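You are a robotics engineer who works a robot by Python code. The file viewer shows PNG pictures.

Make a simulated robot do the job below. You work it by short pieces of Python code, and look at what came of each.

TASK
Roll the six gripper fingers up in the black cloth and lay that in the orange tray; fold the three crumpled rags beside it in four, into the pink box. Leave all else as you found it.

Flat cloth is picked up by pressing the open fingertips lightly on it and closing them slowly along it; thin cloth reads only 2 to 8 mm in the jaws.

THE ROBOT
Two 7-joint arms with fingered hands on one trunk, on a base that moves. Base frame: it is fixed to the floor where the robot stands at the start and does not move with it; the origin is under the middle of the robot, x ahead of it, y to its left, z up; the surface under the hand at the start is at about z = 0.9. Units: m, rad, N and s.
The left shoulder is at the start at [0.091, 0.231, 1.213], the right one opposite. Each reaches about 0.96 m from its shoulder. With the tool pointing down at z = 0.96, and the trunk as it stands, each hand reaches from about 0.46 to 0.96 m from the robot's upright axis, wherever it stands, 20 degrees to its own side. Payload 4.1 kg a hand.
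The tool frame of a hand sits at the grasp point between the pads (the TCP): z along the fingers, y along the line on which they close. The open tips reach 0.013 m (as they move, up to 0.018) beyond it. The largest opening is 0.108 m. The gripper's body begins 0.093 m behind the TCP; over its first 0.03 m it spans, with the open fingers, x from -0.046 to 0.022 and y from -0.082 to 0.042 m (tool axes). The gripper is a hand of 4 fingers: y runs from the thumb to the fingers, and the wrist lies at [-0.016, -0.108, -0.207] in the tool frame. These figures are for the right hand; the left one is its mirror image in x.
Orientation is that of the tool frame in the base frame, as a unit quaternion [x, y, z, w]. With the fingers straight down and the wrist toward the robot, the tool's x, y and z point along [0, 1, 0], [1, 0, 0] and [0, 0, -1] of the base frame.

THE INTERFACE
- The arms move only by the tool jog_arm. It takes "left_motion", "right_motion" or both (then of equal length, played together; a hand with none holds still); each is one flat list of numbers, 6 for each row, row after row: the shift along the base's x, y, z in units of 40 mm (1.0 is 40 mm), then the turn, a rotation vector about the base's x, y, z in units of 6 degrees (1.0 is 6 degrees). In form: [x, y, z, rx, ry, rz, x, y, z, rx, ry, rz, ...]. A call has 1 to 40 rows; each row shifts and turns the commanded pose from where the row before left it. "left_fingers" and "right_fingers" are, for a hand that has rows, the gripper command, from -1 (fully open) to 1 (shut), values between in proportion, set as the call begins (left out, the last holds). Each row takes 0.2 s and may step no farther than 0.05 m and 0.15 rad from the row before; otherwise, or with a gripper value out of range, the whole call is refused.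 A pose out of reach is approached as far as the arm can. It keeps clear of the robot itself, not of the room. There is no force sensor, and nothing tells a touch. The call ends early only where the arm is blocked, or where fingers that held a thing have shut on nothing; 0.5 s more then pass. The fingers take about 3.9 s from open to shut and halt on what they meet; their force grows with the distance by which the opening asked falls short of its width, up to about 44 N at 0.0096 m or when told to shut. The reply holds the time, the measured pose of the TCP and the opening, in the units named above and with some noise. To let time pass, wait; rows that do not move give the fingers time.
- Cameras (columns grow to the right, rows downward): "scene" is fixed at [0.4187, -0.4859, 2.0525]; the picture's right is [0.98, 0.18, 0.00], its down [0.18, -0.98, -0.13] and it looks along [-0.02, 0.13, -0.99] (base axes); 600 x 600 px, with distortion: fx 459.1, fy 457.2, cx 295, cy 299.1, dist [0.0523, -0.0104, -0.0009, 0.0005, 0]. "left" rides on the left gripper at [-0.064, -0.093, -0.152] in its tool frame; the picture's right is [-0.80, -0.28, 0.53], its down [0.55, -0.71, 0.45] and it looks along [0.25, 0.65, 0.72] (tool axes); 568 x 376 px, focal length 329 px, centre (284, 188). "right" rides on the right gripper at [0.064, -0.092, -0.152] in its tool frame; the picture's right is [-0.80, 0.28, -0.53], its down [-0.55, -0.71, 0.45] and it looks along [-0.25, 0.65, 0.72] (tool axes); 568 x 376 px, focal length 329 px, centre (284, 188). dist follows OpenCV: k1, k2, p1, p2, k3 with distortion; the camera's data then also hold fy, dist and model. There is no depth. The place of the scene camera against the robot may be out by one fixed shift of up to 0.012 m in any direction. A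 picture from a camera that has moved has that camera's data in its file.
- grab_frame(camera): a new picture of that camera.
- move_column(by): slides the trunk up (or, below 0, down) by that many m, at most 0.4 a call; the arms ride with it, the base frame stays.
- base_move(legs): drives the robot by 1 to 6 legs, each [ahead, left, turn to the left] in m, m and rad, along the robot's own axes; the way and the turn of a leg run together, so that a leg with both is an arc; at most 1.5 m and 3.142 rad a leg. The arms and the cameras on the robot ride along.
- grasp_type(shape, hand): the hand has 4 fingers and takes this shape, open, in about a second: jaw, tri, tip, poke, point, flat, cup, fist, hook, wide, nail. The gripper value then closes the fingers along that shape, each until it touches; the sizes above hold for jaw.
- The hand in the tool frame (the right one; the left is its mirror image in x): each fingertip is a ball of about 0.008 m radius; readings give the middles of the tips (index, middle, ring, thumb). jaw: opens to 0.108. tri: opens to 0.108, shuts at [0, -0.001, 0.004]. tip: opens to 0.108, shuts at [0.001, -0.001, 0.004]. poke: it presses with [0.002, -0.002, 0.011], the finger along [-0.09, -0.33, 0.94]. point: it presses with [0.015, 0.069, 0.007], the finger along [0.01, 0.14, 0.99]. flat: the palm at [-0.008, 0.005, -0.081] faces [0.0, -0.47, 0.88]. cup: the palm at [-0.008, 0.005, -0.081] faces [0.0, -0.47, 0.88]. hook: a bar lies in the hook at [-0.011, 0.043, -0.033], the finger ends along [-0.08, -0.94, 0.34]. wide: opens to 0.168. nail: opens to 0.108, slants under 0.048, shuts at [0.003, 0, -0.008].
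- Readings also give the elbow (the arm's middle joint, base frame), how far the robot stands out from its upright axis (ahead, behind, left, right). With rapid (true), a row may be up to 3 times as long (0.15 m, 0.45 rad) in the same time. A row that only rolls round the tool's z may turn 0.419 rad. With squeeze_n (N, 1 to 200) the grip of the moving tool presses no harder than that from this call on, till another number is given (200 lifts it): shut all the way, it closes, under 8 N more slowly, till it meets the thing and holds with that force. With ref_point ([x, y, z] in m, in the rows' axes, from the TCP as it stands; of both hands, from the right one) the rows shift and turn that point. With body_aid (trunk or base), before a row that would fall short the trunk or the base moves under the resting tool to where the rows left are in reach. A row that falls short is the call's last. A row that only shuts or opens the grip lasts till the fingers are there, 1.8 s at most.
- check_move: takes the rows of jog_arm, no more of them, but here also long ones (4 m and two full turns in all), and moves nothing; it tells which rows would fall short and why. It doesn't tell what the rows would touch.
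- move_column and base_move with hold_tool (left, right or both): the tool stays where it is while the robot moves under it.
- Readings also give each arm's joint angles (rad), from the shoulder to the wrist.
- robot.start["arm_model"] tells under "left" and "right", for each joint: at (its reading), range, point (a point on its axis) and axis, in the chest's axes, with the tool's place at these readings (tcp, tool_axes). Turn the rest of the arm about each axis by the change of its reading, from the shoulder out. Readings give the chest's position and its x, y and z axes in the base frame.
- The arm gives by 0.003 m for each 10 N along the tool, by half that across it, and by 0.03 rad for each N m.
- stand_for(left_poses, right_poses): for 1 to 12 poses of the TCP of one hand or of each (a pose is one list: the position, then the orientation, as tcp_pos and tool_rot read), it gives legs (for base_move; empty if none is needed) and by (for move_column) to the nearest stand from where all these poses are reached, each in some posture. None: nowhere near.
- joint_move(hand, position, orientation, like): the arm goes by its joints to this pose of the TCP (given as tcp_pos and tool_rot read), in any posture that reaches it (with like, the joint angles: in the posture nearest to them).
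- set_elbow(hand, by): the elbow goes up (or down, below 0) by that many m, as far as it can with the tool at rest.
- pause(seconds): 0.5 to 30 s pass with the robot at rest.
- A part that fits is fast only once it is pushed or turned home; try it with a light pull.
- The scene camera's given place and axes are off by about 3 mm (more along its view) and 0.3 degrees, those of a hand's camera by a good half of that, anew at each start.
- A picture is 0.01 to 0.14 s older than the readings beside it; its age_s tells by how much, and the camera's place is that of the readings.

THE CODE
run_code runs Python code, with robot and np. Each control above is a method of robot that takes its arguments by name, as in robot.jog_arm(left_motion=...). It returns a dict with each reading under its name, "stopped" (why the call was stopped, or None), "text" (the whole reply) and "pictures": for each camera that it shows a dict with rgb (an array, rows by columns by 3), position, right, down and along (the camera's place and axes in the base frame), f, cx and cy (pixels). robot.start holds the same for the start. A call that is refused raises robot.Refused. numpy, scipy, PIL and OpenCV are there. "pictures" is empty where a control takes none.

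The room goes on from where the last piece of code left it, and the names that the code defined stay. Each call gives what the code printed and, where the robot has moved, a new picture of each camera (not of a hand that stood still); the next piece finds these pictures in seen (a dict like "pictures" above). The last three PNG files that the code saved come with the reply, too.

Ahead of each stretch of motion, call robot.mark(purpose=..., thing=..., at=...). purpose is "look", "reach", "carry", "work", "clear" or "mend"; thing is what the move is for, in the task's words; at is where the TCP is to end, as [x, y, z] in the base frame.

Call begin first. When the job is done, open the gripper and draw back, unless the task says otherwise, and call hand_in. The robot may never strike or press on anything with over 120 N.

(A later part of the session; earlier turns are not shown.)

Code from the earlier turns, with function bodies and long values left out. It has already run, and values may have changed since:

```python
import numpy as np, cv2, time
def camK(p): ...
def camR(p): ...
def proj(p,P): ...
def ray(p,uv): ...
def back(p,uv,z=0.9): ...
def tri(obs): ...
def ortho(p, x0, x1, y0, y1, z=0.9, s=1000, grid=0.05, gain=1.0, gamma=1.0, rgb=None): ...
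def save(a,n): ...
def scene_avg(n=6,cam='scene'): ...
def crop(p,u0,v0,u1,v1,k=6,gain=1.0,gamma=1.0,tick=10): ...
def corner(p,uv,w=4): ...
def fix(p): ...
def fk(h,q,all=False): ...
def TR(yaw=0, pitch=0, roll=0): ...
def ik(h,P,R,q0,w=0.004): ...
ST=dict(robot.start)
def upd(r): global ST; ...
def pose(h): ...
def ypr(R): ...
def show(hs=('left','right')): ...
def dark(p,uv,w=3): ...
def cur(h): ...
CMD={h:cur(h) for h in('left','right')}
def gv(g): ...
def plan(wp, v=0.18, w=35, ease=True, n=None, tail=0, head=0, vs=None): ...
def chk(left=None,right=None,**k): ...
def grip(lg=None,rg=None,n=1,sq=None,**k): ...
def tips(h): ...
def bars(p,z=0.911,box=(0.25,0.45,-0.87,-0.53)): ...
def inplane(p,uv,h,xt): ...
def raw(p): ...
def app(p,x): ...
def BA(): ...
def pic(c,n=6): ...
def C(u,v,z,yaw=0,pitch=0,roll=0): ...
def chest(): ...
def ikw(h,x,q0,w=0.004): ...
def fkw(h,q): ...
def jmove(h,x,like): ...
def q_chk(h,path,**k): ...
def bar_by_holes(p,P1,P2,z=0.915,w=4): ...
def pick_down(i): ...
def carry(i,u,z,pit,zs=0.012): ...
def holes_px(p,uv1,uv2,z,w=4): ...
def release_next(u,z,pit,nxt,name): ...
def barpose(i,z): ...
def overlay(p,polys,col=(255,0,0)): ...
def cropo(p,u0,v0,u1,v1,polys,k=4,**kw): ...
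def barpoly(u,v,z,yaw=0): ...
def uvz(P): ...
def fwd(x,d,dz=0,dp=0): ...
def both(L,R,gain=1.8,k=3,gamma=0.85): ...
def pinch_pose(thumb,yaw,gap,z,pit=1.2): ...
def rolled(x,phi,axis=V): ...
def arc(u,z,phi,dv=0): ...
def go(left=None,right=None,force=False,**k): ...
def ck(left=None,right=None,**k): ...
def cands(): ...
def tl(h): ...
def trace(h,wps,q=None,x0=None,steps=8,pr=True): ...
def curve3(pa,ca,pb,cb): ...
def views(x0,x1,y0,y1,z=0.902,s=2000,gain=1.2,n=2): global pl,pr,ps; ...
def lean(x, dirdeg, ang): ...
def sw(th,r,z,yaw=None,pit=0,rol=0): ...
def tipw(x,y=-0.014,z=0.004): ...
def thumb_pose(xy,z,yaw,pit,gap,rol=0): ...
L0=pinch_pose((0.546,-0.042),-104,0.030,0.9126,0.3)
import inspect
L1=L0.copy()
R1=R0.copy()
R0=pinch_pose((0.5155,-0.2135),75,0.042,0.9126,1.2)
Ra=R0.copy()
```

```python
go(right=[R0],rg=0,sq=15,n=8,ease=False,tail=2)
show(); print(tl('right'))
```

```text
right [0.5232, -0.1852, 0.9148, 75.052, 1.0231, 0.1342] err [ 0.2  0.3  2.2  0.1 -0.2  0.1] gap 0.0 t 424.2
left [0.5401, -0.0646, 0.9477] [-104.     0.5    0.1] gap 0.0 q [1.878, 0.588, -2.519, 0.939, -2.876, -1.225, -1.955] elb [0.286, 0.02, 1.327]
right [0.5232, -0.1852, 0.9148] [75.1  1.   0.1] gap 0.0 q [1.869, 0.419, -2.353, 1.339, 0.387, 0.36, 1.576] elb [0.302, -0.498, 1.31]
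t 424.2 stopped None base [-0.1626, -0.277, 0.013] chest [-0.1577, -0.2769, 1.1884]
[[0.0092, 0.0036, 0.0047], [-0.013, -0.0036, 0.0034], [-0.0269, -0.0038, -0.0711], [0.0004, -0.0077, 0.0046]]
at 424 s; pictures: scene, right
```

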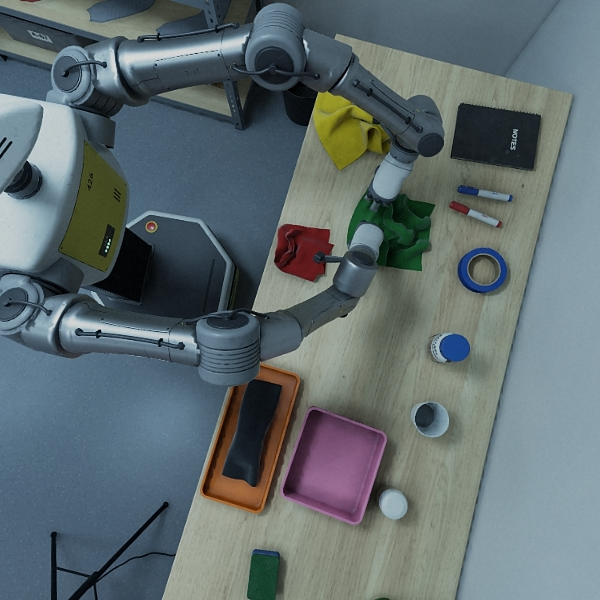

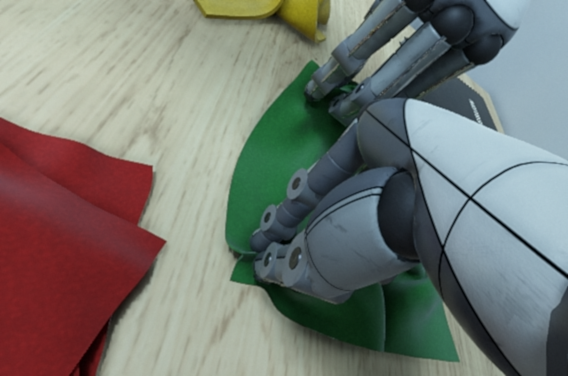

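```python
R1=R0.copy(); R1[2]+=0.035
robot.mark(purpose="carry",thing="green rag",at=R1[:3].tolist())
go(right=[R1],v=0.05)
show(); print(tl('right'))
```

```text
right [0.5228, -0.1851, 0.9467, 75.0517, 1.1367, 0.1491] err [-0.2  0.4 -0.9  0.1 -0.1  0.1] gap 0.0 t 425.7
left [0.5406, -0.0643, 0.9474] [-104.     0.5    0.1] gap 0.0 q [1.88, 0.59, -2.519, 0.941, -2.876, -1.225, -1.955] elb [0.286, 0.02, 1.328]
right [0.5228, -0.1851, 0.9467] [75.1  1.1  0.1] gap 0.0 q [1.934, 0.438, -2.367, 1.365, 0.389, 0.389, 1.607] elb [0.295, -0.498, 1.335]
t 425.7 stopped None base [-0.1626, -0.277, 0.013] chest [-0.157, -0.2767, 1.1883]
[[0.0092, 0.0036, 0.0047], [-0.013, -0.0036, 0.0034], [-0.0269, -0.0038, -0.0711], [0.0004, -0.0077, 0.0046]]
at 426 s; pictures: scene, right
```

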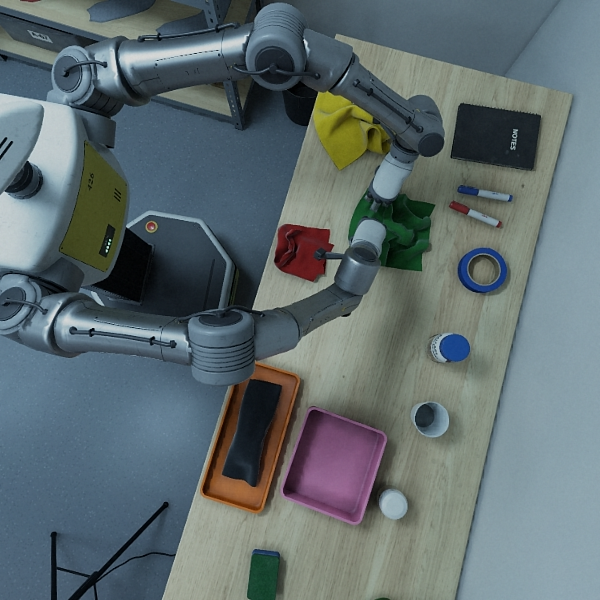

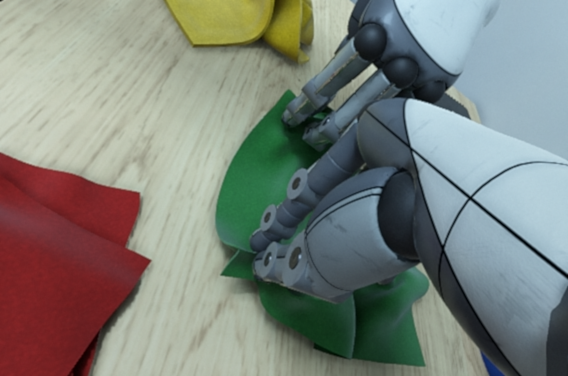

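```python
def pair(c,theta,sp,z,dl=-185.8,dr=-6.8,pl_=0.3,pr_=1.2):
    d=np.array([np.cos(np.radians(theta)),np.sin(np.radians(theta))]); c=np.array(c[:2])
    l=c+d*sp/2; r=c-d*sp/2
    return np.array([l[0],l[1],z,theta+dl,pl_,0]),np.array([r[0],r[1],z,theta+dr,pr_,0])
print(CMD['left'],CMD['right'])
W=[pair((0.535,-0.13),84,0.123,1.05),pair((0.53,-0.15),95,0.124,1.15),pair((0.52,-0.19),115,0.124,1.19)]
print(ck(left=[w[0] for w in W],right=[w[1] for w in W],v=0.12,w=25))
W2=W+[pair((0.49,-0.25),145,0.124,1.19),pair((0.45,-0.30),174,0.124,1.19)]
print(ck(left=[w[0] for w in W2],right=[w[1] for w in W2],v=0.12,w=25))
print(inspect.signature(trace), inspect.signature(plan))
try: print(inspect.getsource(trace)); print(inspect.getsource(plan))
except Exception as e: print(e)
```

```text
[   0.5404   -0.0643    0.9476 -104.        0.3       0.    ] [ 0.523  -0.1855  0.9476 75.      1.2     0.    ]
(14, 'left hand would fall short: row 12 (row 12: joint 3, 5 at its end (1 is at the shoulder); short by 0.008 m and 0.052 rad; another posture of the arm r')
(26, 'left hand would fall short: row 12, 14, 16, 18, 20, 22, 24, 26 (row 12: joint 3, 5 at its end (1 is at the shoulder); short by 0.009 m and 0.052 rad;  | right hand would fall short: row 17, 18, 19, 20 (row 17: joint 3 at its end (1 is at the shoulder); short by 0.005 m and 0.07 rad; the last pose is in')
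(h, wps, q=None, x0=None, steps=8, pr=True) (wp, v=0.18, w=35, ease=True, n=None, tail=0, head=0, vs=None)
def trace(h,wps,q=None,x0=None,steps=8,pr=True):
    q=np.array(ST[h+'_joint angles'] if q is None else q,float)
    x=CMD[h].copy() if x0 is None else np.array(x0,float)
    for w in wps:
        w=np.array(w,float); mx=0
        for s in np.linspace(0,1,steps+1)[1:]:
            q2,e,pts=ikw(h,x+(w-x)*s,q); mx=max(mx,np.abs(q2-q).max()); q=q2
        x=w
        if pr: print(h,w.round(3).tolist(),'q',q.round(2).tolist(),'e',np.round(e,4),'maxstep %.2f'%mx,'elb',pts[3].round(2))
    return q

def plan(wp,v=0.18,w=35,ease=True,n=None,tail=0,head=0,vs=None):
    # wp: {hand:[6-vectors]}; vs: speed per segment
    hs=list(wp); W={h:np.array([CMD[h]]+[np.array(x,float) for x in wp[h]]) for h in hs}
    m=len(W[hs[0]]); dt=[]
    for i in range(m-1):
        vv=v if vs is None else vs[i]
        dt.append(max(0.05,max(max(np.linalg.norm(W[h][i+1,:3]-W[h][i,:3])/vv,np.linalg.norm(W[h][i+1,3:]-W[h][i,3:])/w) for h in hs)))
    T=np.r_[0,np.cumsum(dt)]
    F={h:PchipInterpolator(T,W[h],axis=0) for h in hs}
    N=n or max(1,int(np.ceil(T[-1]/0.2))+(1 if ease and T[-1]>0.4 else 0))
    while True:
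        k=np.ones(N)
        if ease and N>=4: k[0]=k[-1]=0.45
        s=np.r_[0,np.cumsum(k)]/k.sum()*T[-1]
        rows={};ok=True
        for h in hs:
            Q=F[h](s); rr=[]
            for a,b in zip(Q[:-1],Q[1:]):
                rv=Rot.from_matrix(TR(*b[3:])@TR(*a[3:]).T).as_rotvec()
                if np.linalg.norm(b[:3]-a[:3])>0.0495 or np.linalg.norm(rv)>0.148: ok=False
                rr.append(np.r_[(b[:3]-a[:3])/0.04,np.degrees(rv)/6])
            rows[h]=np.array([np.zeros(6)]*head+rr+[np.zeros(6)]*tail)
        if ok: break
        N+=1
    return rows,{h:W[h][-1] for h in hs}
at 426 s; pictures: scene
```

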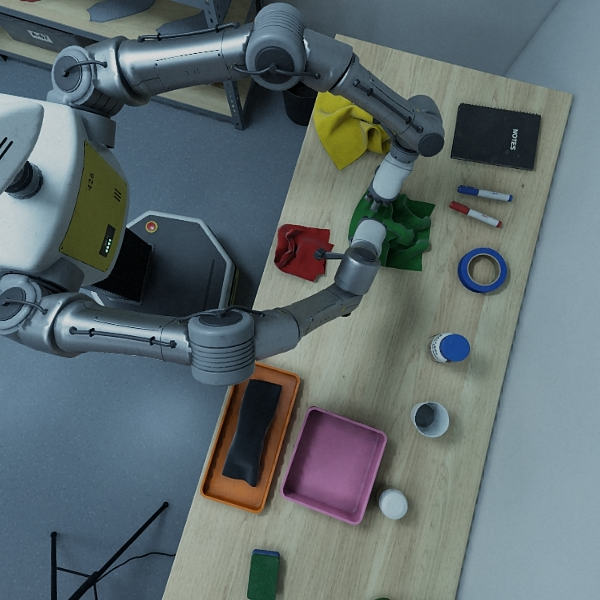

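```python
for h in ('left','right'):
    print(h,[np.round(j['range'],2).tolist() for j in robot.start['arm_model'][h]['joints']] if 'joints' in robot.start['arm_model'][h] else robot.start['arm_model'][h].keys())
z=0.9476
W=[pair((0.53,-0.13),th,0.123,z) for th in (90,105,120,135,150,165,174)]
trace('left',[w[0] for w in W]); trace('right',[w[1] for w in W])
print(ck(left=[w[0] for w in W],right=[w[1] for w in W],v=0.12,w=25))
```

```text
left dict_keys(['at', 'range', 'point', 'axis', 'slides', 'tcp', 'tool_axes'])
right dict_keys(['at', 'range', 'point', 'axis', 'slides', 'tcp', 'tool_axes'])
left [0.53, -0.068, 0.948, -95.8, 0.3, 0.0] q [1.93, 0.62, -2.53, 1.07, -2.84, -1.07, -1.87] e 0.0001 maxstep 0.03 elb [0.28 0.03 1.35]
left [0.514, -0.071, 0.948, -80.8, 0.3, 0.0] q [2.01, 0.7, -2.55, 1.3, -2.8, -0.8, -1.73] e 0.0001 maxstep 0.03 elb [0.26 0.05 1.38]
left [0.499, -0.077, 0.948, -65.8, 0.3, 0.0] q [2.07, 0.75, -2.55, 1.5, -2.77, -0.52, -1.57] e 0.0001 maxstep 0.03 elb [0.25 0.06 1.4 ]
left [0.487, -0.087, 0.948, -50.8, 0.3, 0.0] q [2.13, 0.77, -2.55, 1.66, -2.74, -0.25, -1.38] e 0.0002 maxstep 0.03 elb [0.23 0.06 1.42]
left [0.477, -0.099, 0.948, -35.8, 0.3, 0.0] q [2.18, 0.73, -2.55, 1.82, -2.84, 0.03, -1.02] e 0.0024 maxstep 0.07 elb [0.23 0.04 1.44]
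left [0.471, -0.114, 0.948, -20.8, 0.3, 0.0] q [1.55, 1.1, -1.6, 1.78, -1.93, 0.78, -2.29] e 0.0 maxstep 1.05 elb [0.22 0.21 1.27]
left [0.469, -0.124, 0.948, -11.8, 0.3, 0.0] q [1.55, 1.05, -1.57, 1.82, -2.04, 0.92, -2.04] e 0.0 maxstep 0.03 elb [0.23 0.19 1.27]
right [0.53, -0.192, 0.948, 83.2, 1.2, 0.0] q [1.5, 0.5, -1.55, 0.99, -0.88, 0.85, 2.2] e 0.0 maxstep 1.17 elb [ 0.31 -0.55  1.2 ]
right [0.546, -0.189, 0.948, 98.2, 1.2, 0.0] q [1.47, 0.36, -1.45, 0.68, -0.83, 1.15, 1.83] e 0.0 maxstep 0.05 elb [ 0.32 -0.5   1.17]
right [0.561, -0.183, 0.948, 113.2, 1.2, 0.0] q [1.62, 0.11, -2.55, 0.29, 0.37, 1.41, 1.3] e 0.0028 maxstep 0.36 elb [ 0.31 -0.42  1.18]
right [0.573, -0.173, 0.948, 128.2, 1.2, 0.0] q [1.62, 0.09, -2.55, 0.25, 0.33, 1.51, 1.12] e 0.0369 maxstep 0.02 elb [ 0.3  -0.41  1.17]
right [0.583, -0.161, 0.948, 143.2, 1.2, 0.0] q [1.64, 0.06, -2.55, 0.23, 0.26, 1.6, 0.92] e 0.0678 maxstep 0.02 elb [ 0.3  -0.4   1.18]
right [0.589, -0.146, 0.948, 158.2, 1.2, 0.0] q [1.66, 0.03, -2.55, 0.22, 0.18, 1.67, 0.73] e 0.0938 maxstep 0.03 elb [ 0.3  -0.39  1.18]
right [0.591, -0.136, 0.948, 167.2, 1.2, 0.0] q [1.67, 0.01, -2.55, 0.2, 0.12, 1.71, 0.6] e 0.1066 maxstep 0.02 elb [ 0.29 -0.38  1.18]
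(20, 'right hand would fall short: row 9, 10, 11, 12, 13, 14, 15, 16, 17, 18, 19 (row 9: joint 3 at its end (1 is at the shoulder); short by 0.006 m and 0.0')
at 426 s; pictures: scene
```

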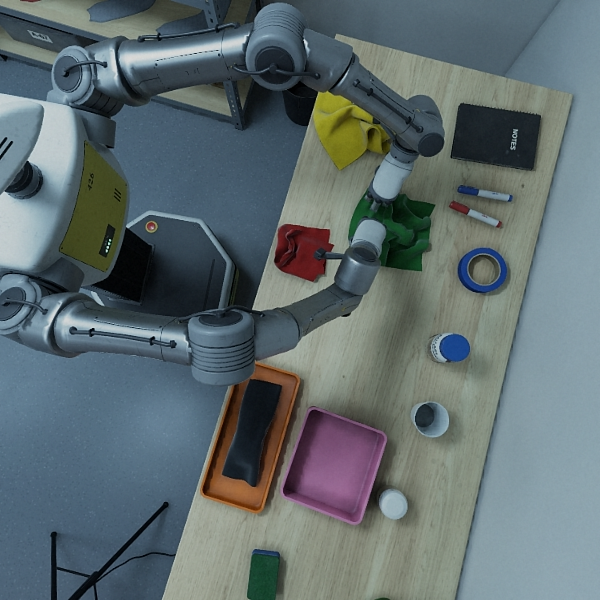

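```python
for dl,pl_,rl in((-185.8,0.3,0),(-178,0.3,0),(-178,8,0),(-178,8,8),(-185.8,10,0),(-185.8,0.3,10)):
    W=[pair((0.535,-0.125),83,0.1225,1.04,dl=(dl-185.8)/2,pl_=pl_/2,pr_=3),pair((0.53,-0.125),84,0.123,1.19,dl=dl,pl_=pl_,pr_=6)]
    W[0][0][5]=rl/2; W[1][0][5]=rl
    print(dl,pl_,rl,ck(left=[w[0] for w in W],right=[w[1] for w in W],v=0.12,w=25))
```

```text
-185.8 0.3 0 (12, 'every row is in reach')
-178 0.3 0 (12, 'every row is in reach')
-178 8 0 (12, 'every row is in reach')
-178 8 8 (12, 'every row is in reach')
-185.8 10 0 (12, 'every row is in reach')
-185.8 0.3 10 (12, 'every row is in reach')
at 426 s; pictures: scene
```

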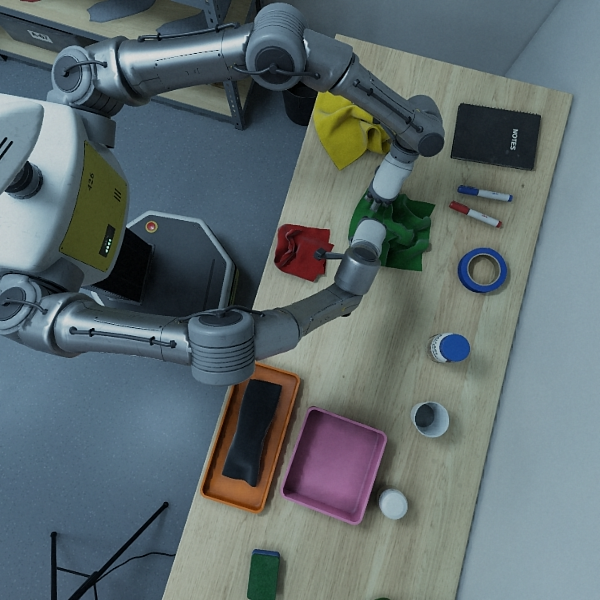

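```python
W=[pair((0.535,-0.125),83,0.1225,1.04,pl_=5,pr_=4),pair((0.53,-0.125),84,0.123,1.18,pl_=10,pr_=8)]
robot.mark(purpose="carry",thing="green rag",at=W[-1][0][:3].tolist())
go(left=[w[0] for w in W],right=[w[1] for w in W],v=0.10,w=25)
show(); print(tl('left')); print(tl('right'))
```

```text
left [0.5353, -0.0629, 1.1805, -102.0985, 10.0317, 0.0251] err [-1.1  0.9  0.5 -0.3  0.   0. ] gap 0.0 t 429.6
  right [0.523, -0.1861, 1.1794, 77.1072, 7.7411, -0.0491] err [-0.6  0.1 -0.6 -0.1 -0.3 -0. ] gap 0.0 t 429.6
left [0.5353, -0.0629, 1.1805] [-102.1   10.     0. ] gap 0.0 q [2.103, 0.719, -2.456, 0.777, -2.815, -1.604, -1.717] elb [0.242, 0.041, 1.415]
right [0.523, -0.1861, 1.1794] [77.1  7.7 -0. ] gap 0.0 q [2.176, 0.613, -2.267, 1.281, 0.199, 0.703, 1.89] elb [0.245, -0.535, 1.437]
t 429.6 stopped None base [-0.1626, -0.277, 0.013] chest [-0.1574, -0.2767, 1.1896]
[[-0.0112, 0.0042, 0.0043], [0.0113, 0.0042, 0.0032], [0.0273, -0.0052, -0.0707], [-0.0006, -0.0078, 0.0039]]
[[0.0092, 0.0036, 0.0047], [-0.013, -0.0036, 0.0034], [-0.0269, -0.0038, -0.0711], [0.0004, -0.0077, 0.0046]]
at 430 s; pictures: scene, right, left
```

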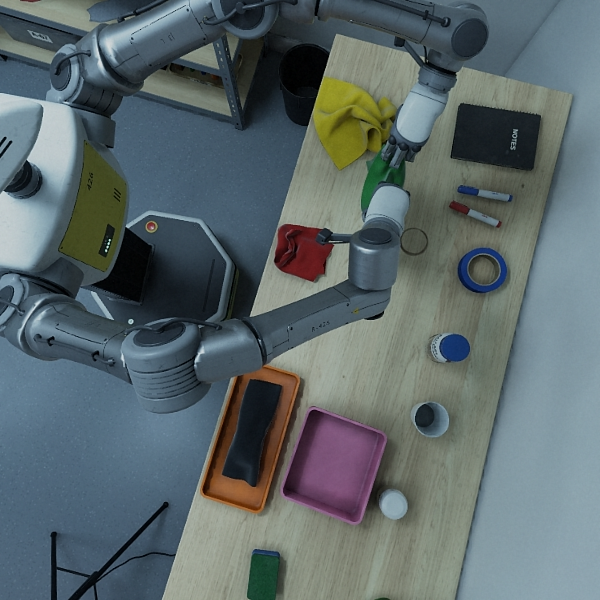

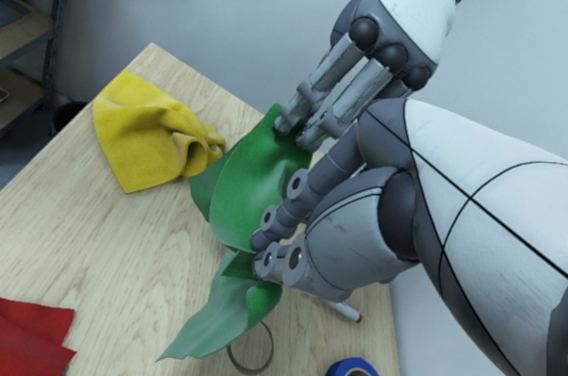

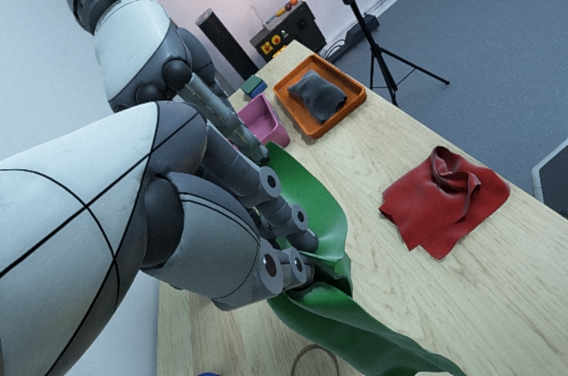

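```python
pl=pic('left',3); pr=pic('right',3); ps=pic('scene',4)
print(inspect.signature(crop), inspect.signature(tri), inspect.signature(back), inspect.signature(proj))
save(crop(ps,330,120,470,290,5),'a.png'); save(crop(pr,130,80,380,376,3),'b.png'); save(crop(pl,230,120,500,376,3),'c.png')
```

```text
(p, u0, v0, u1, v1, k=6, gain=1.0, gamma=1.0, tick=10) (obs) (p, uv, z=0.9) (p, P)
at 431 s; pictures: a.png, b.png, c.png
```

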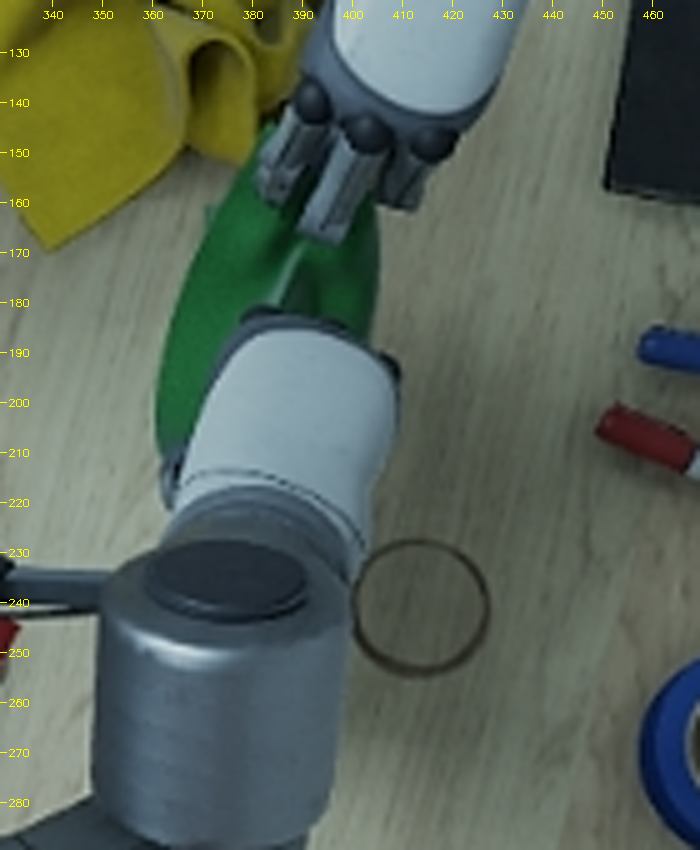

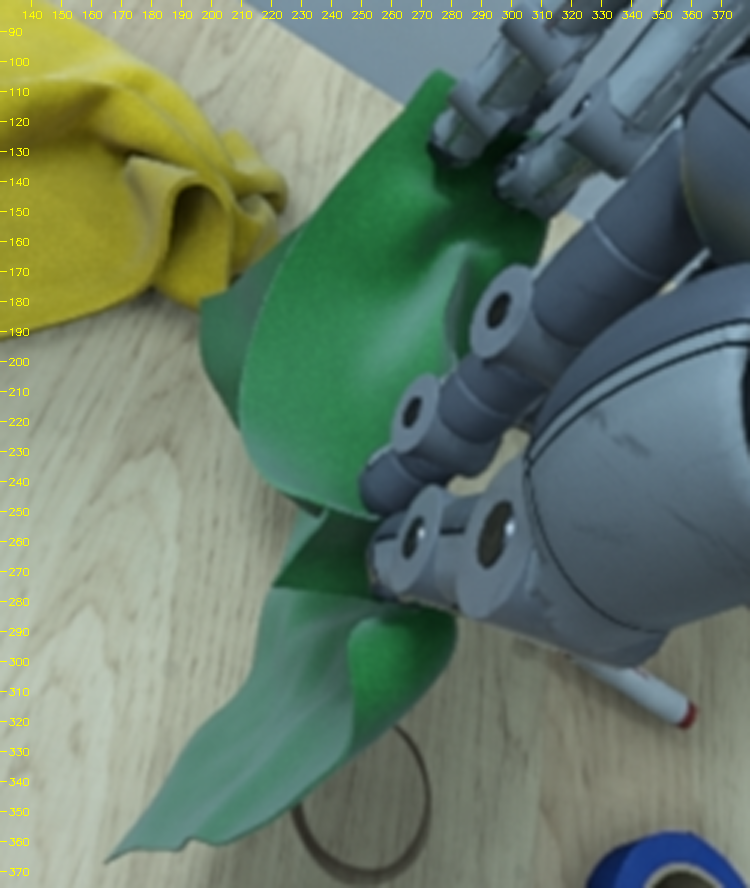

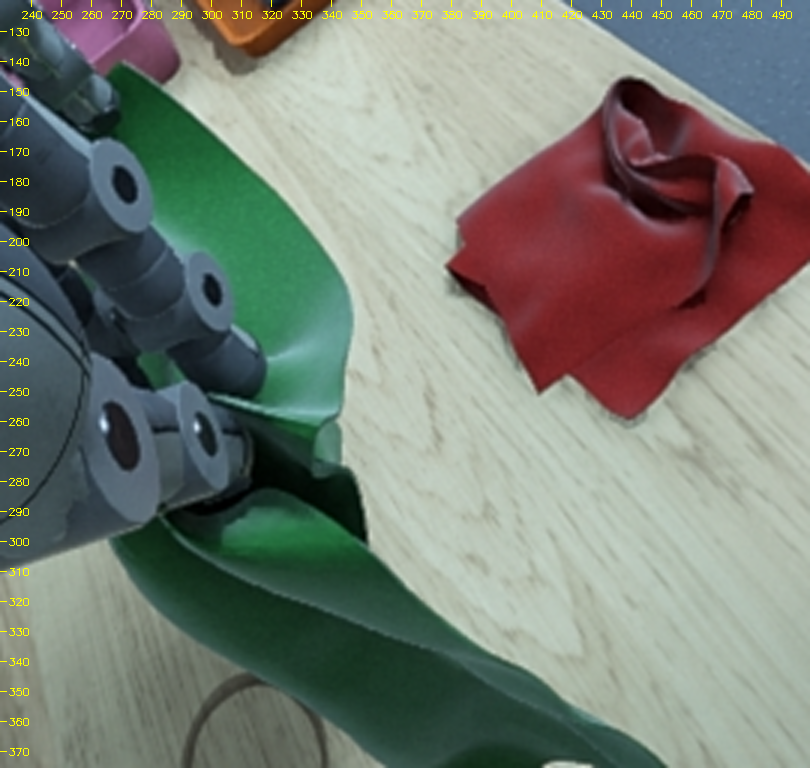

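```python
print(tri([(pr,(197,179)),(ps,(370.8,161))]))
for z in (0.93,0.95,0.97,0.99):
    print(z,back(pr,(165,367),z).round(3),back(pr,(197,179),z).round(3), 'left sees R at',np.round(proj(pl,back(pr,(165,367),z)),0), 'L at',np.round(proj(pl,back(pr,(197,179),z)),0))
print(back(ps,(413.5,241),0.9))
```

```text
(array([0.5125, 0.0056, 0.995 ]), [0.5045685760309542, 0.26557007205417144])
0.93 [[ 0.548 -0.197  0.93 ]] [[0.527 0.064 0.93 ]] left sees R at [[350. 279.]] L at [[560. 521.]]
0.95 [[ 0.542 -0.201  0.95 ]] [[0.523 0.046 0.95 ]] left sees R at [[345. 267.]] L at [[537. 486.]]
0.97 [[ 0.536 -0.206  0.97 ]] [[0.518 0.028 0.97 ]] left sees R at [[339. 256.]] L at [[516. 451.]]
0.99 [[ 0.531 -0.21   0.99 ]] [[0.513 0.01  0.99 ]] left sees R at [[333. 243.]] L at [[494. 417.]]
[[ 0.6651 -0.1436  0.9   ]]
at 431 s; pictures: none, as the robot has not moved
```

```python
for dy in (0.24,0.27,0.30):
    yc=-0.44+dy
    W=[pair((0.49,yc),84,0.123,1.10,pl_=8,pr_=6),pair((0.545,yc-0.006),84,0.123,1.04,pl_=7,pr_=5),pair((0.60,yc-0.012),84,0.123,0.995,pl_=6,pr_=5),pair((0.56,yc-0.008),84,0.123,0.96,pl_=4,pr_=3),pair((0.52,yc-0.003),84,0.123,0.913)]
    print(dy,ck(left=[w[0] for w in W],right=[w[1] for w in W],v=0.12,w=25))
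```

```text
0.24 (18, 'every row is in reach')
0.27 (17, 'every row is in reach')
0.3 (16, 'left hand would fall short: row 11 (row 11: joint 5 at its end (1 is at the shoulder); short by 0.008 m and 0.0 rad; another posture of the arm reache')
at 431 s; pictures: scene
```

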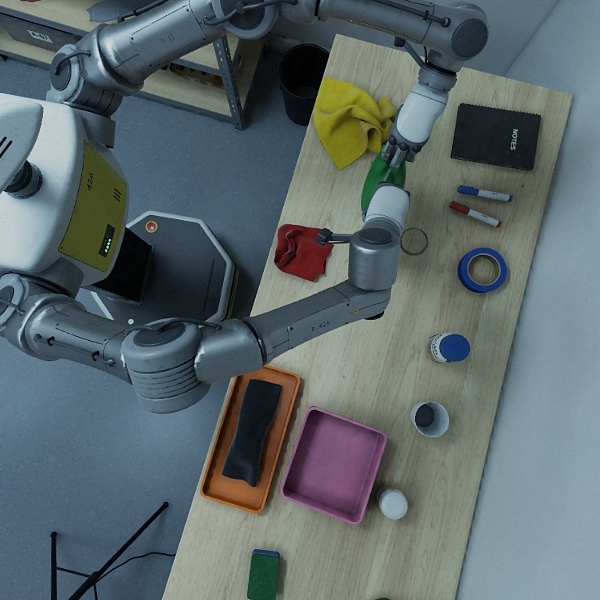

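```python
robot.mark(purpose="carry",thing="green rag",at=[0.496,-0.379,1.115])
upd(robot.base_move(legs=[[-0.003,-0.235,0]])); show()
for h in ('left','right'): print(h,(cur(h)-CMD[h]).round(4))
dB=(cur('left')-CMD['left']+cur('right')-CMD['right'])/2
for h in ('left','right'):
    CMD[h][:2]+=dB[:2]; CMD[h][3]+=dB[3]
print(CMD)
```

```text
left [0.5346, -0.299, 1.1804] [-102.   10.    0.] gap 0.0 q [2.101, 0.719, -2.456, 0.777, -2.815, -1.604, -1.717] elb [0.242, -0.196, 1.415]
right [0.522, -0.4214, 1.1793] [77.2  8.   0.1] gap 0.0 q [2.175, 0.614, -2.265, 1.285, 0.201, 0.702, 1.89] elb [0.245, -0.772, 1.436]
t 433.3 stopped None base [-0.1627, -0.5135, 0.017] chest [-0.1577, -0.5138, 1.1896]
left [-0.0018 -0.2352  0.0004 -0.1832  0.0327  0.015 ]
right [-0.0016 -0.2352 -0.0007  0.0123 -0.0435  0.0836]
{'left': array([   0.5347,   -0.299 ,    1.18  , -101.8855,   10.    ,    0.    ]), 'right': array([ 0.5219, -0.4214,  1.18  , 77.1145,  8.    ,  0.    ])}
at 433 s; pictures: scene, right, left
```

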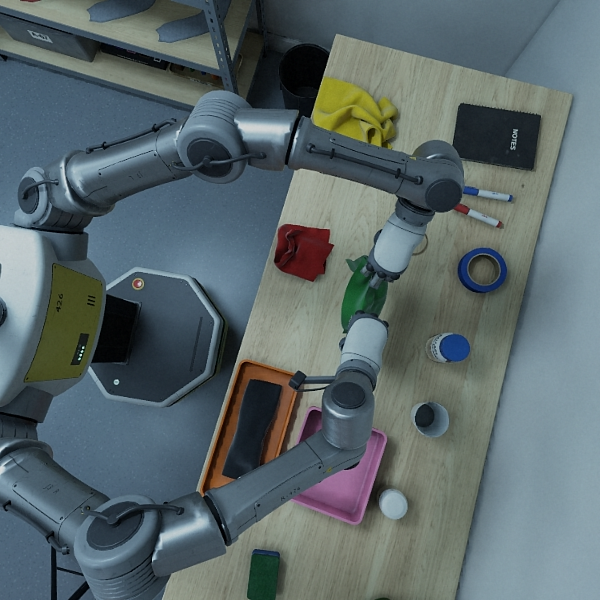

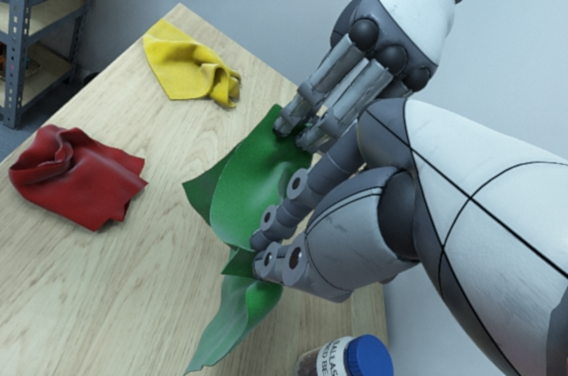

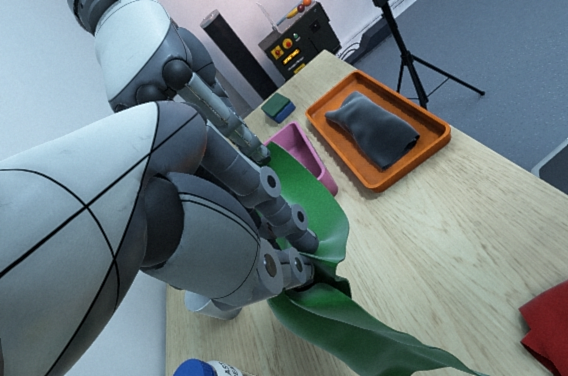

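```python
a=pair((0.485,-0.437),84,0.123,1.11,pl_=8,pr_=6)
go(left=[a[0]],right=[a[1]],v=0.08)
pl=pic('left',3); pr=pic('right',3); ps=pic('scene',4)
save(crop(ps,290,230,420,400,5),'a.png'); save(crop(pr,130,80,380,376,3),'b.png'); save(crop(pl,230,120,568,376,3),'c.png')
```

```text
left [0.4917, -0.3763, 1.1096, -101.9638, 7.9669, -0.088] err [ 0.3 -0.5 -0.4 -0.2 -0.  -0.1] gap 0.0 t 438.9
  right [0.4785, -0.498, 1.109, 77.207, 6.0664, 0.4497] err [-0.1  0.2 -1.   0.   0.1  0.4] gap 0.0 t 438.9
at 439 s; pictures: scene, right, left, a.png, b.png, c.png
```

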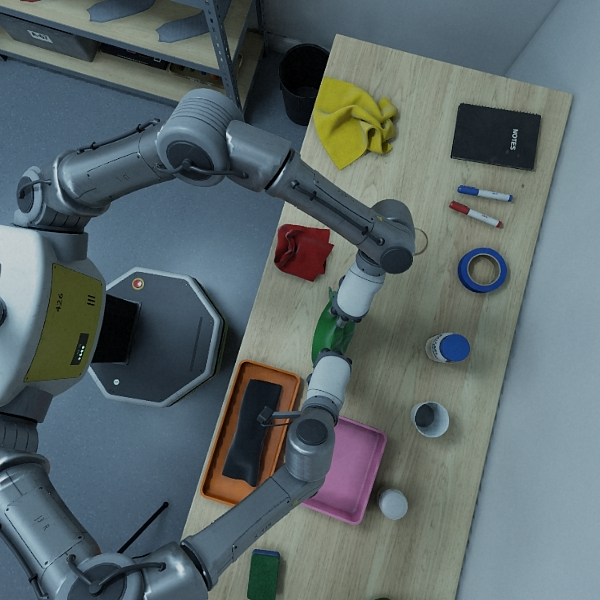

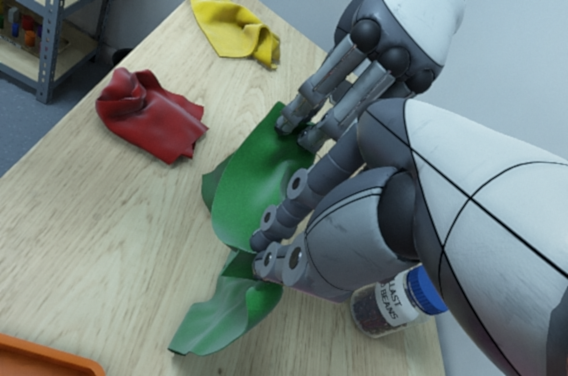

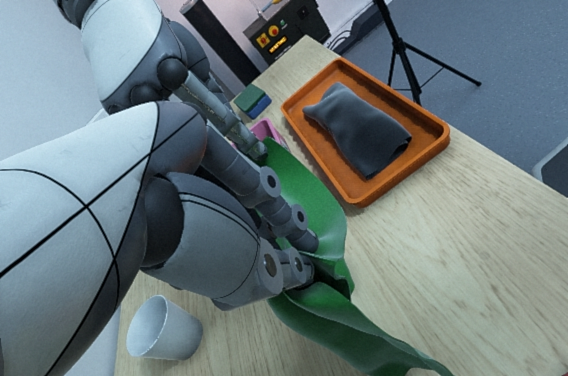

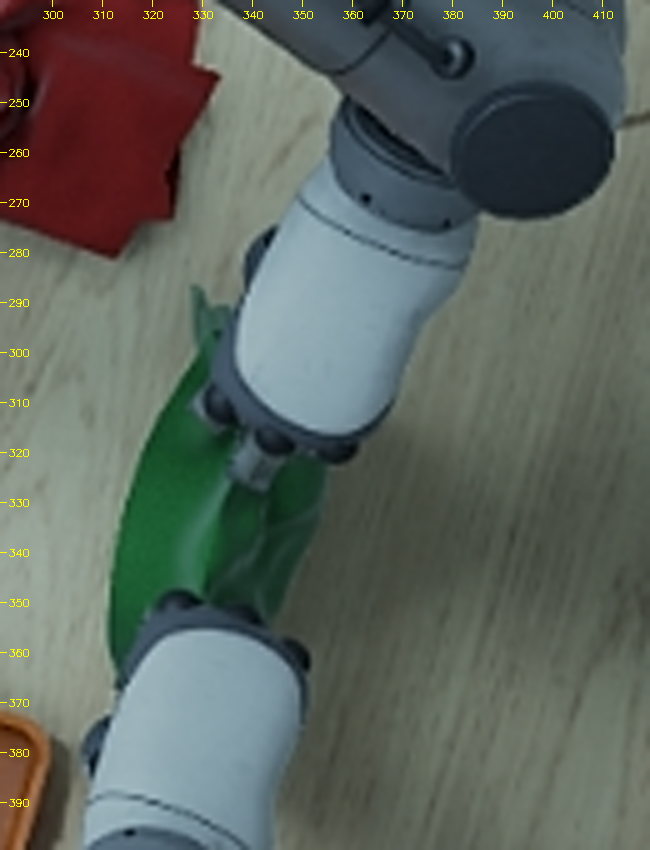

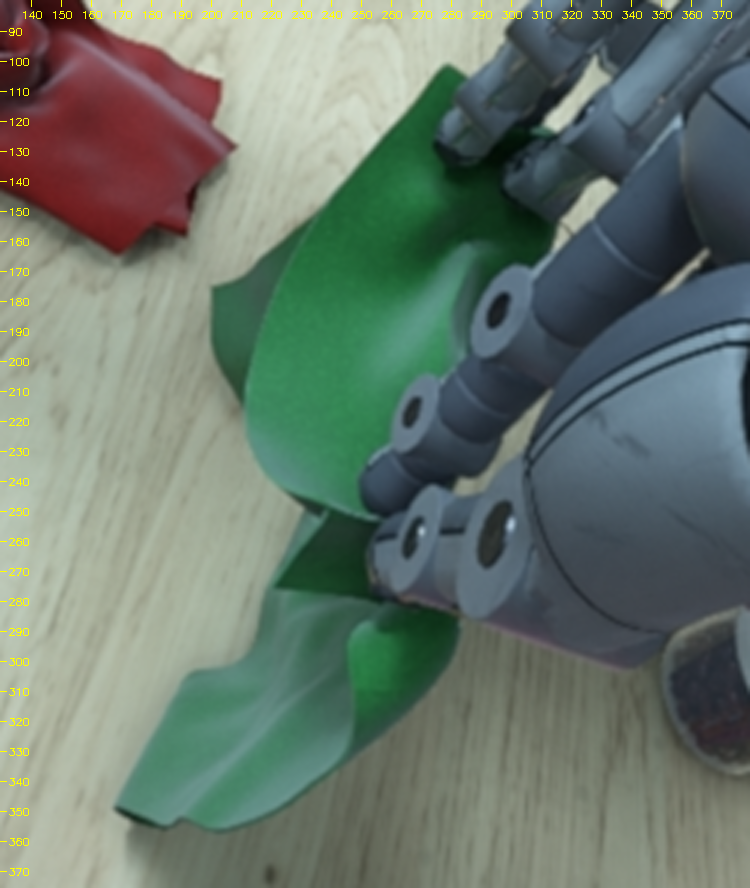

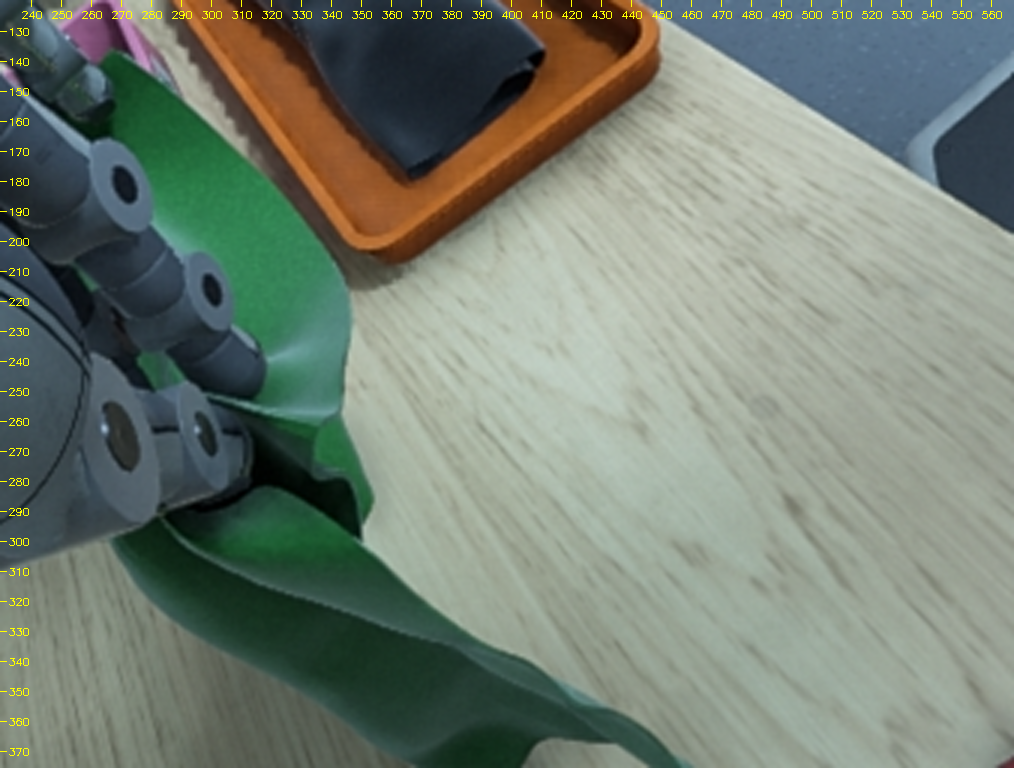

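```python
print(tri([(pr,(200,175)),(ps,(328.5,286.5))]))
for z in (0.902,0.91,0.92): print(z,back(pr,(168,349),z).round(3),back(pr,(200,175),z).round(3),back(pr,(194,304),z).round(3),back(pr,(210,214),z).round(3))
for z in (0.902,0.92): print(back(pl,(410,368),z).round(3),back(pl,(354,285),z).round(3))
```

```text
(array([ 0.4683, -0.3037,  0.9204]), [1.1441398410074528, 0.5617662769884014])
0.902 [[ 0.487 -0.508  0.902]] [[ 0.471 -0.287  0.902]] [[ 0.503 -0.46   0.902]] [[ 0.497 -0.342  0.902]]
0.91 [[ 0.485 -0.51   0.91 ]] [[ 0.469 -0.294  0.91 ]] [[ 0.5   -0.463  0.91 ]] [[ 0.495 -0.348  0.91 ]]
0.92 [[ 0.482 -0.512  0.92 ]] [[ 0.467 -0.303  0.92 ]] [[ 0.497 -0.467  0.92 ]] [[ 0.492 -0.355  0.92 ]]
[[ 0.503 -0.36   0.902]] [[ 0.5   -0.462  0.902]]
[[ 0.5   -0.355  0.92 ]] [[ 0.497 -0.451  0.92 ]]
at 439 s; pictures: none, as the robot has not moved
```

```python
W=[pair((0.505,-0.439),84,0.123,1.092,pl_=8,pr_=6),pair((0.55,-0.444),84,0.123,1.048,pl_=7,pr_=5),pair((0.595,-0.449),84,0.123,1.0,pl_=6,pr_=5)]
robot.mark(purpose="work",thing="fold the green rag in half",at=W[-1][0][:3].tolist())
go(left=[w[0] for w in W],right=[w[1] for w in W],v=0.07)
views(0.40,0.72,-0.60,-0.26,z=0.902,s=2200,n=3)
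```

```text
left [0.6057, -0.3877, 0.9995, -101.7268, 6.2307, -0.0519] err [ 4.3  0.1 -0.5  0.1  0.2 -0.1] gap 0.0 t 442.3
  right [0.5891, -0.5107, 0.9987, 77.3583, 5.0758, -0.0144] err [ 0.5 -0.5 -1.3  0.2  0.1 -0. ] gap 0.0 t 442.3
at 442 s; pictures: scene, right, left, a.png, b.png, c.png
```

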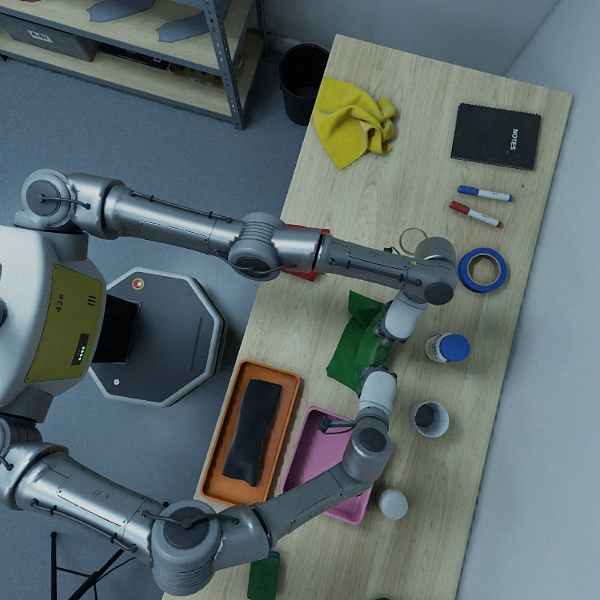

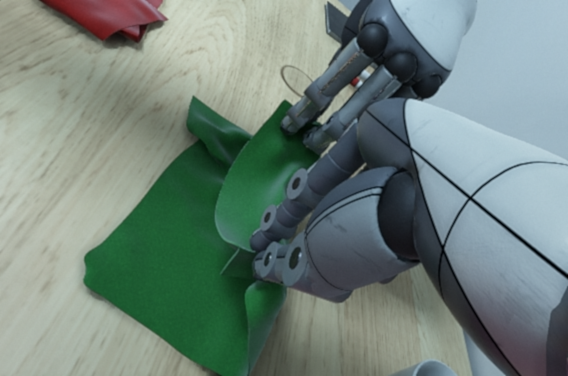

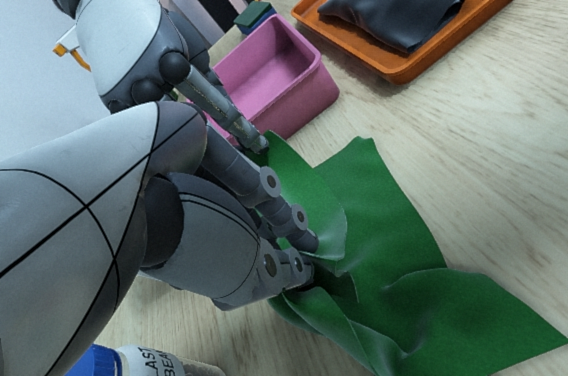

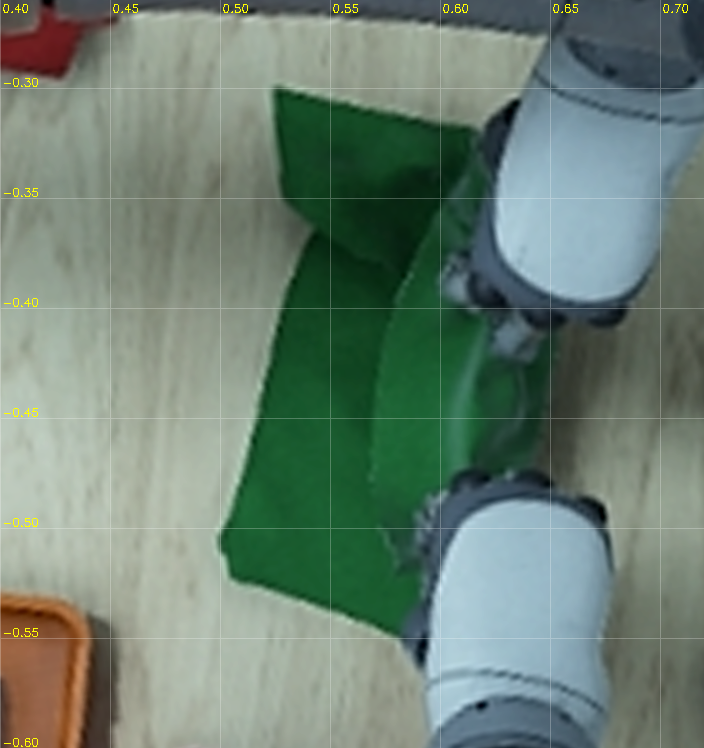

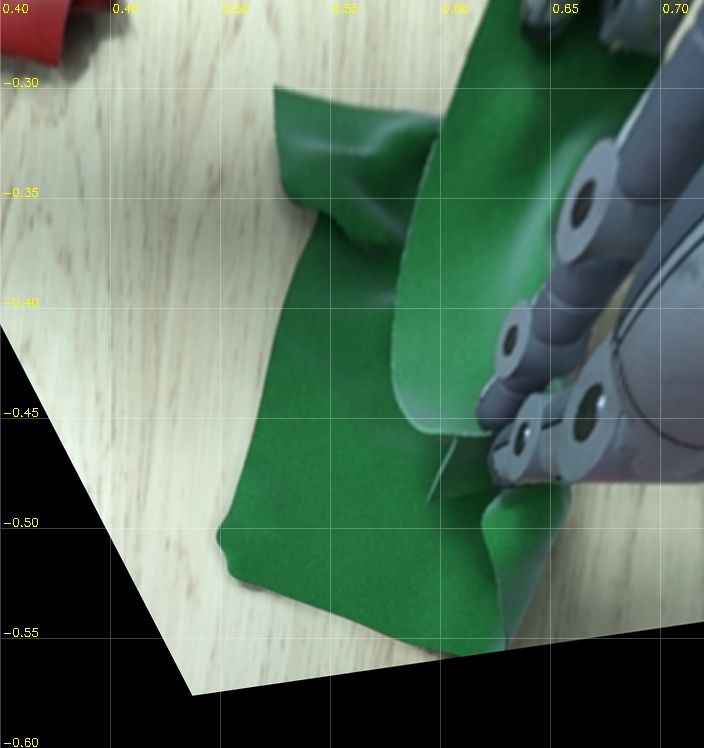

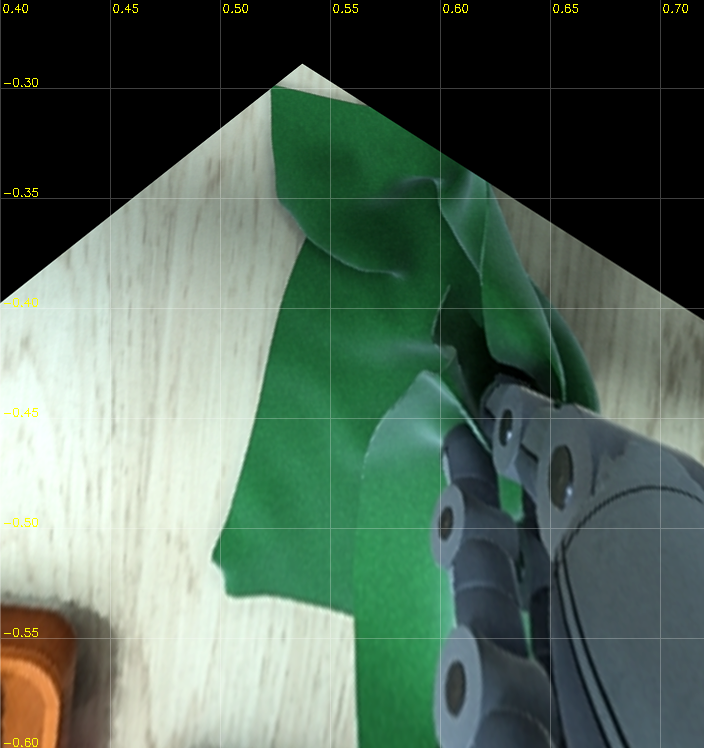

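```python
save(crop(pr,160,80,290,220,6,gain=1.5),'a.png'); save(crop(pl,280,220,568,376,4,gain=1.5),'b.png'); save(crop(ps,320,280,400,400,8,gain=1.6),'c.png')
print(tl('left'),tl('right'))
```

```text
[[-0.0112, 0.0042, 0.0043], [0.0113, 0.0042, 0.0032], [0.0273, -0.0052, -0.0707], [-0.0006, -0.0078, 0.0039]] [[0.0092, 0.0036, 0.0047], [-0.013, -0.0036, 0.0034], [-0.0269, -0.0038, -0.0711], [0.0004, -0.0077, 0.0046]]
at 442 s; pictures: a.png, b.png, c.png
```

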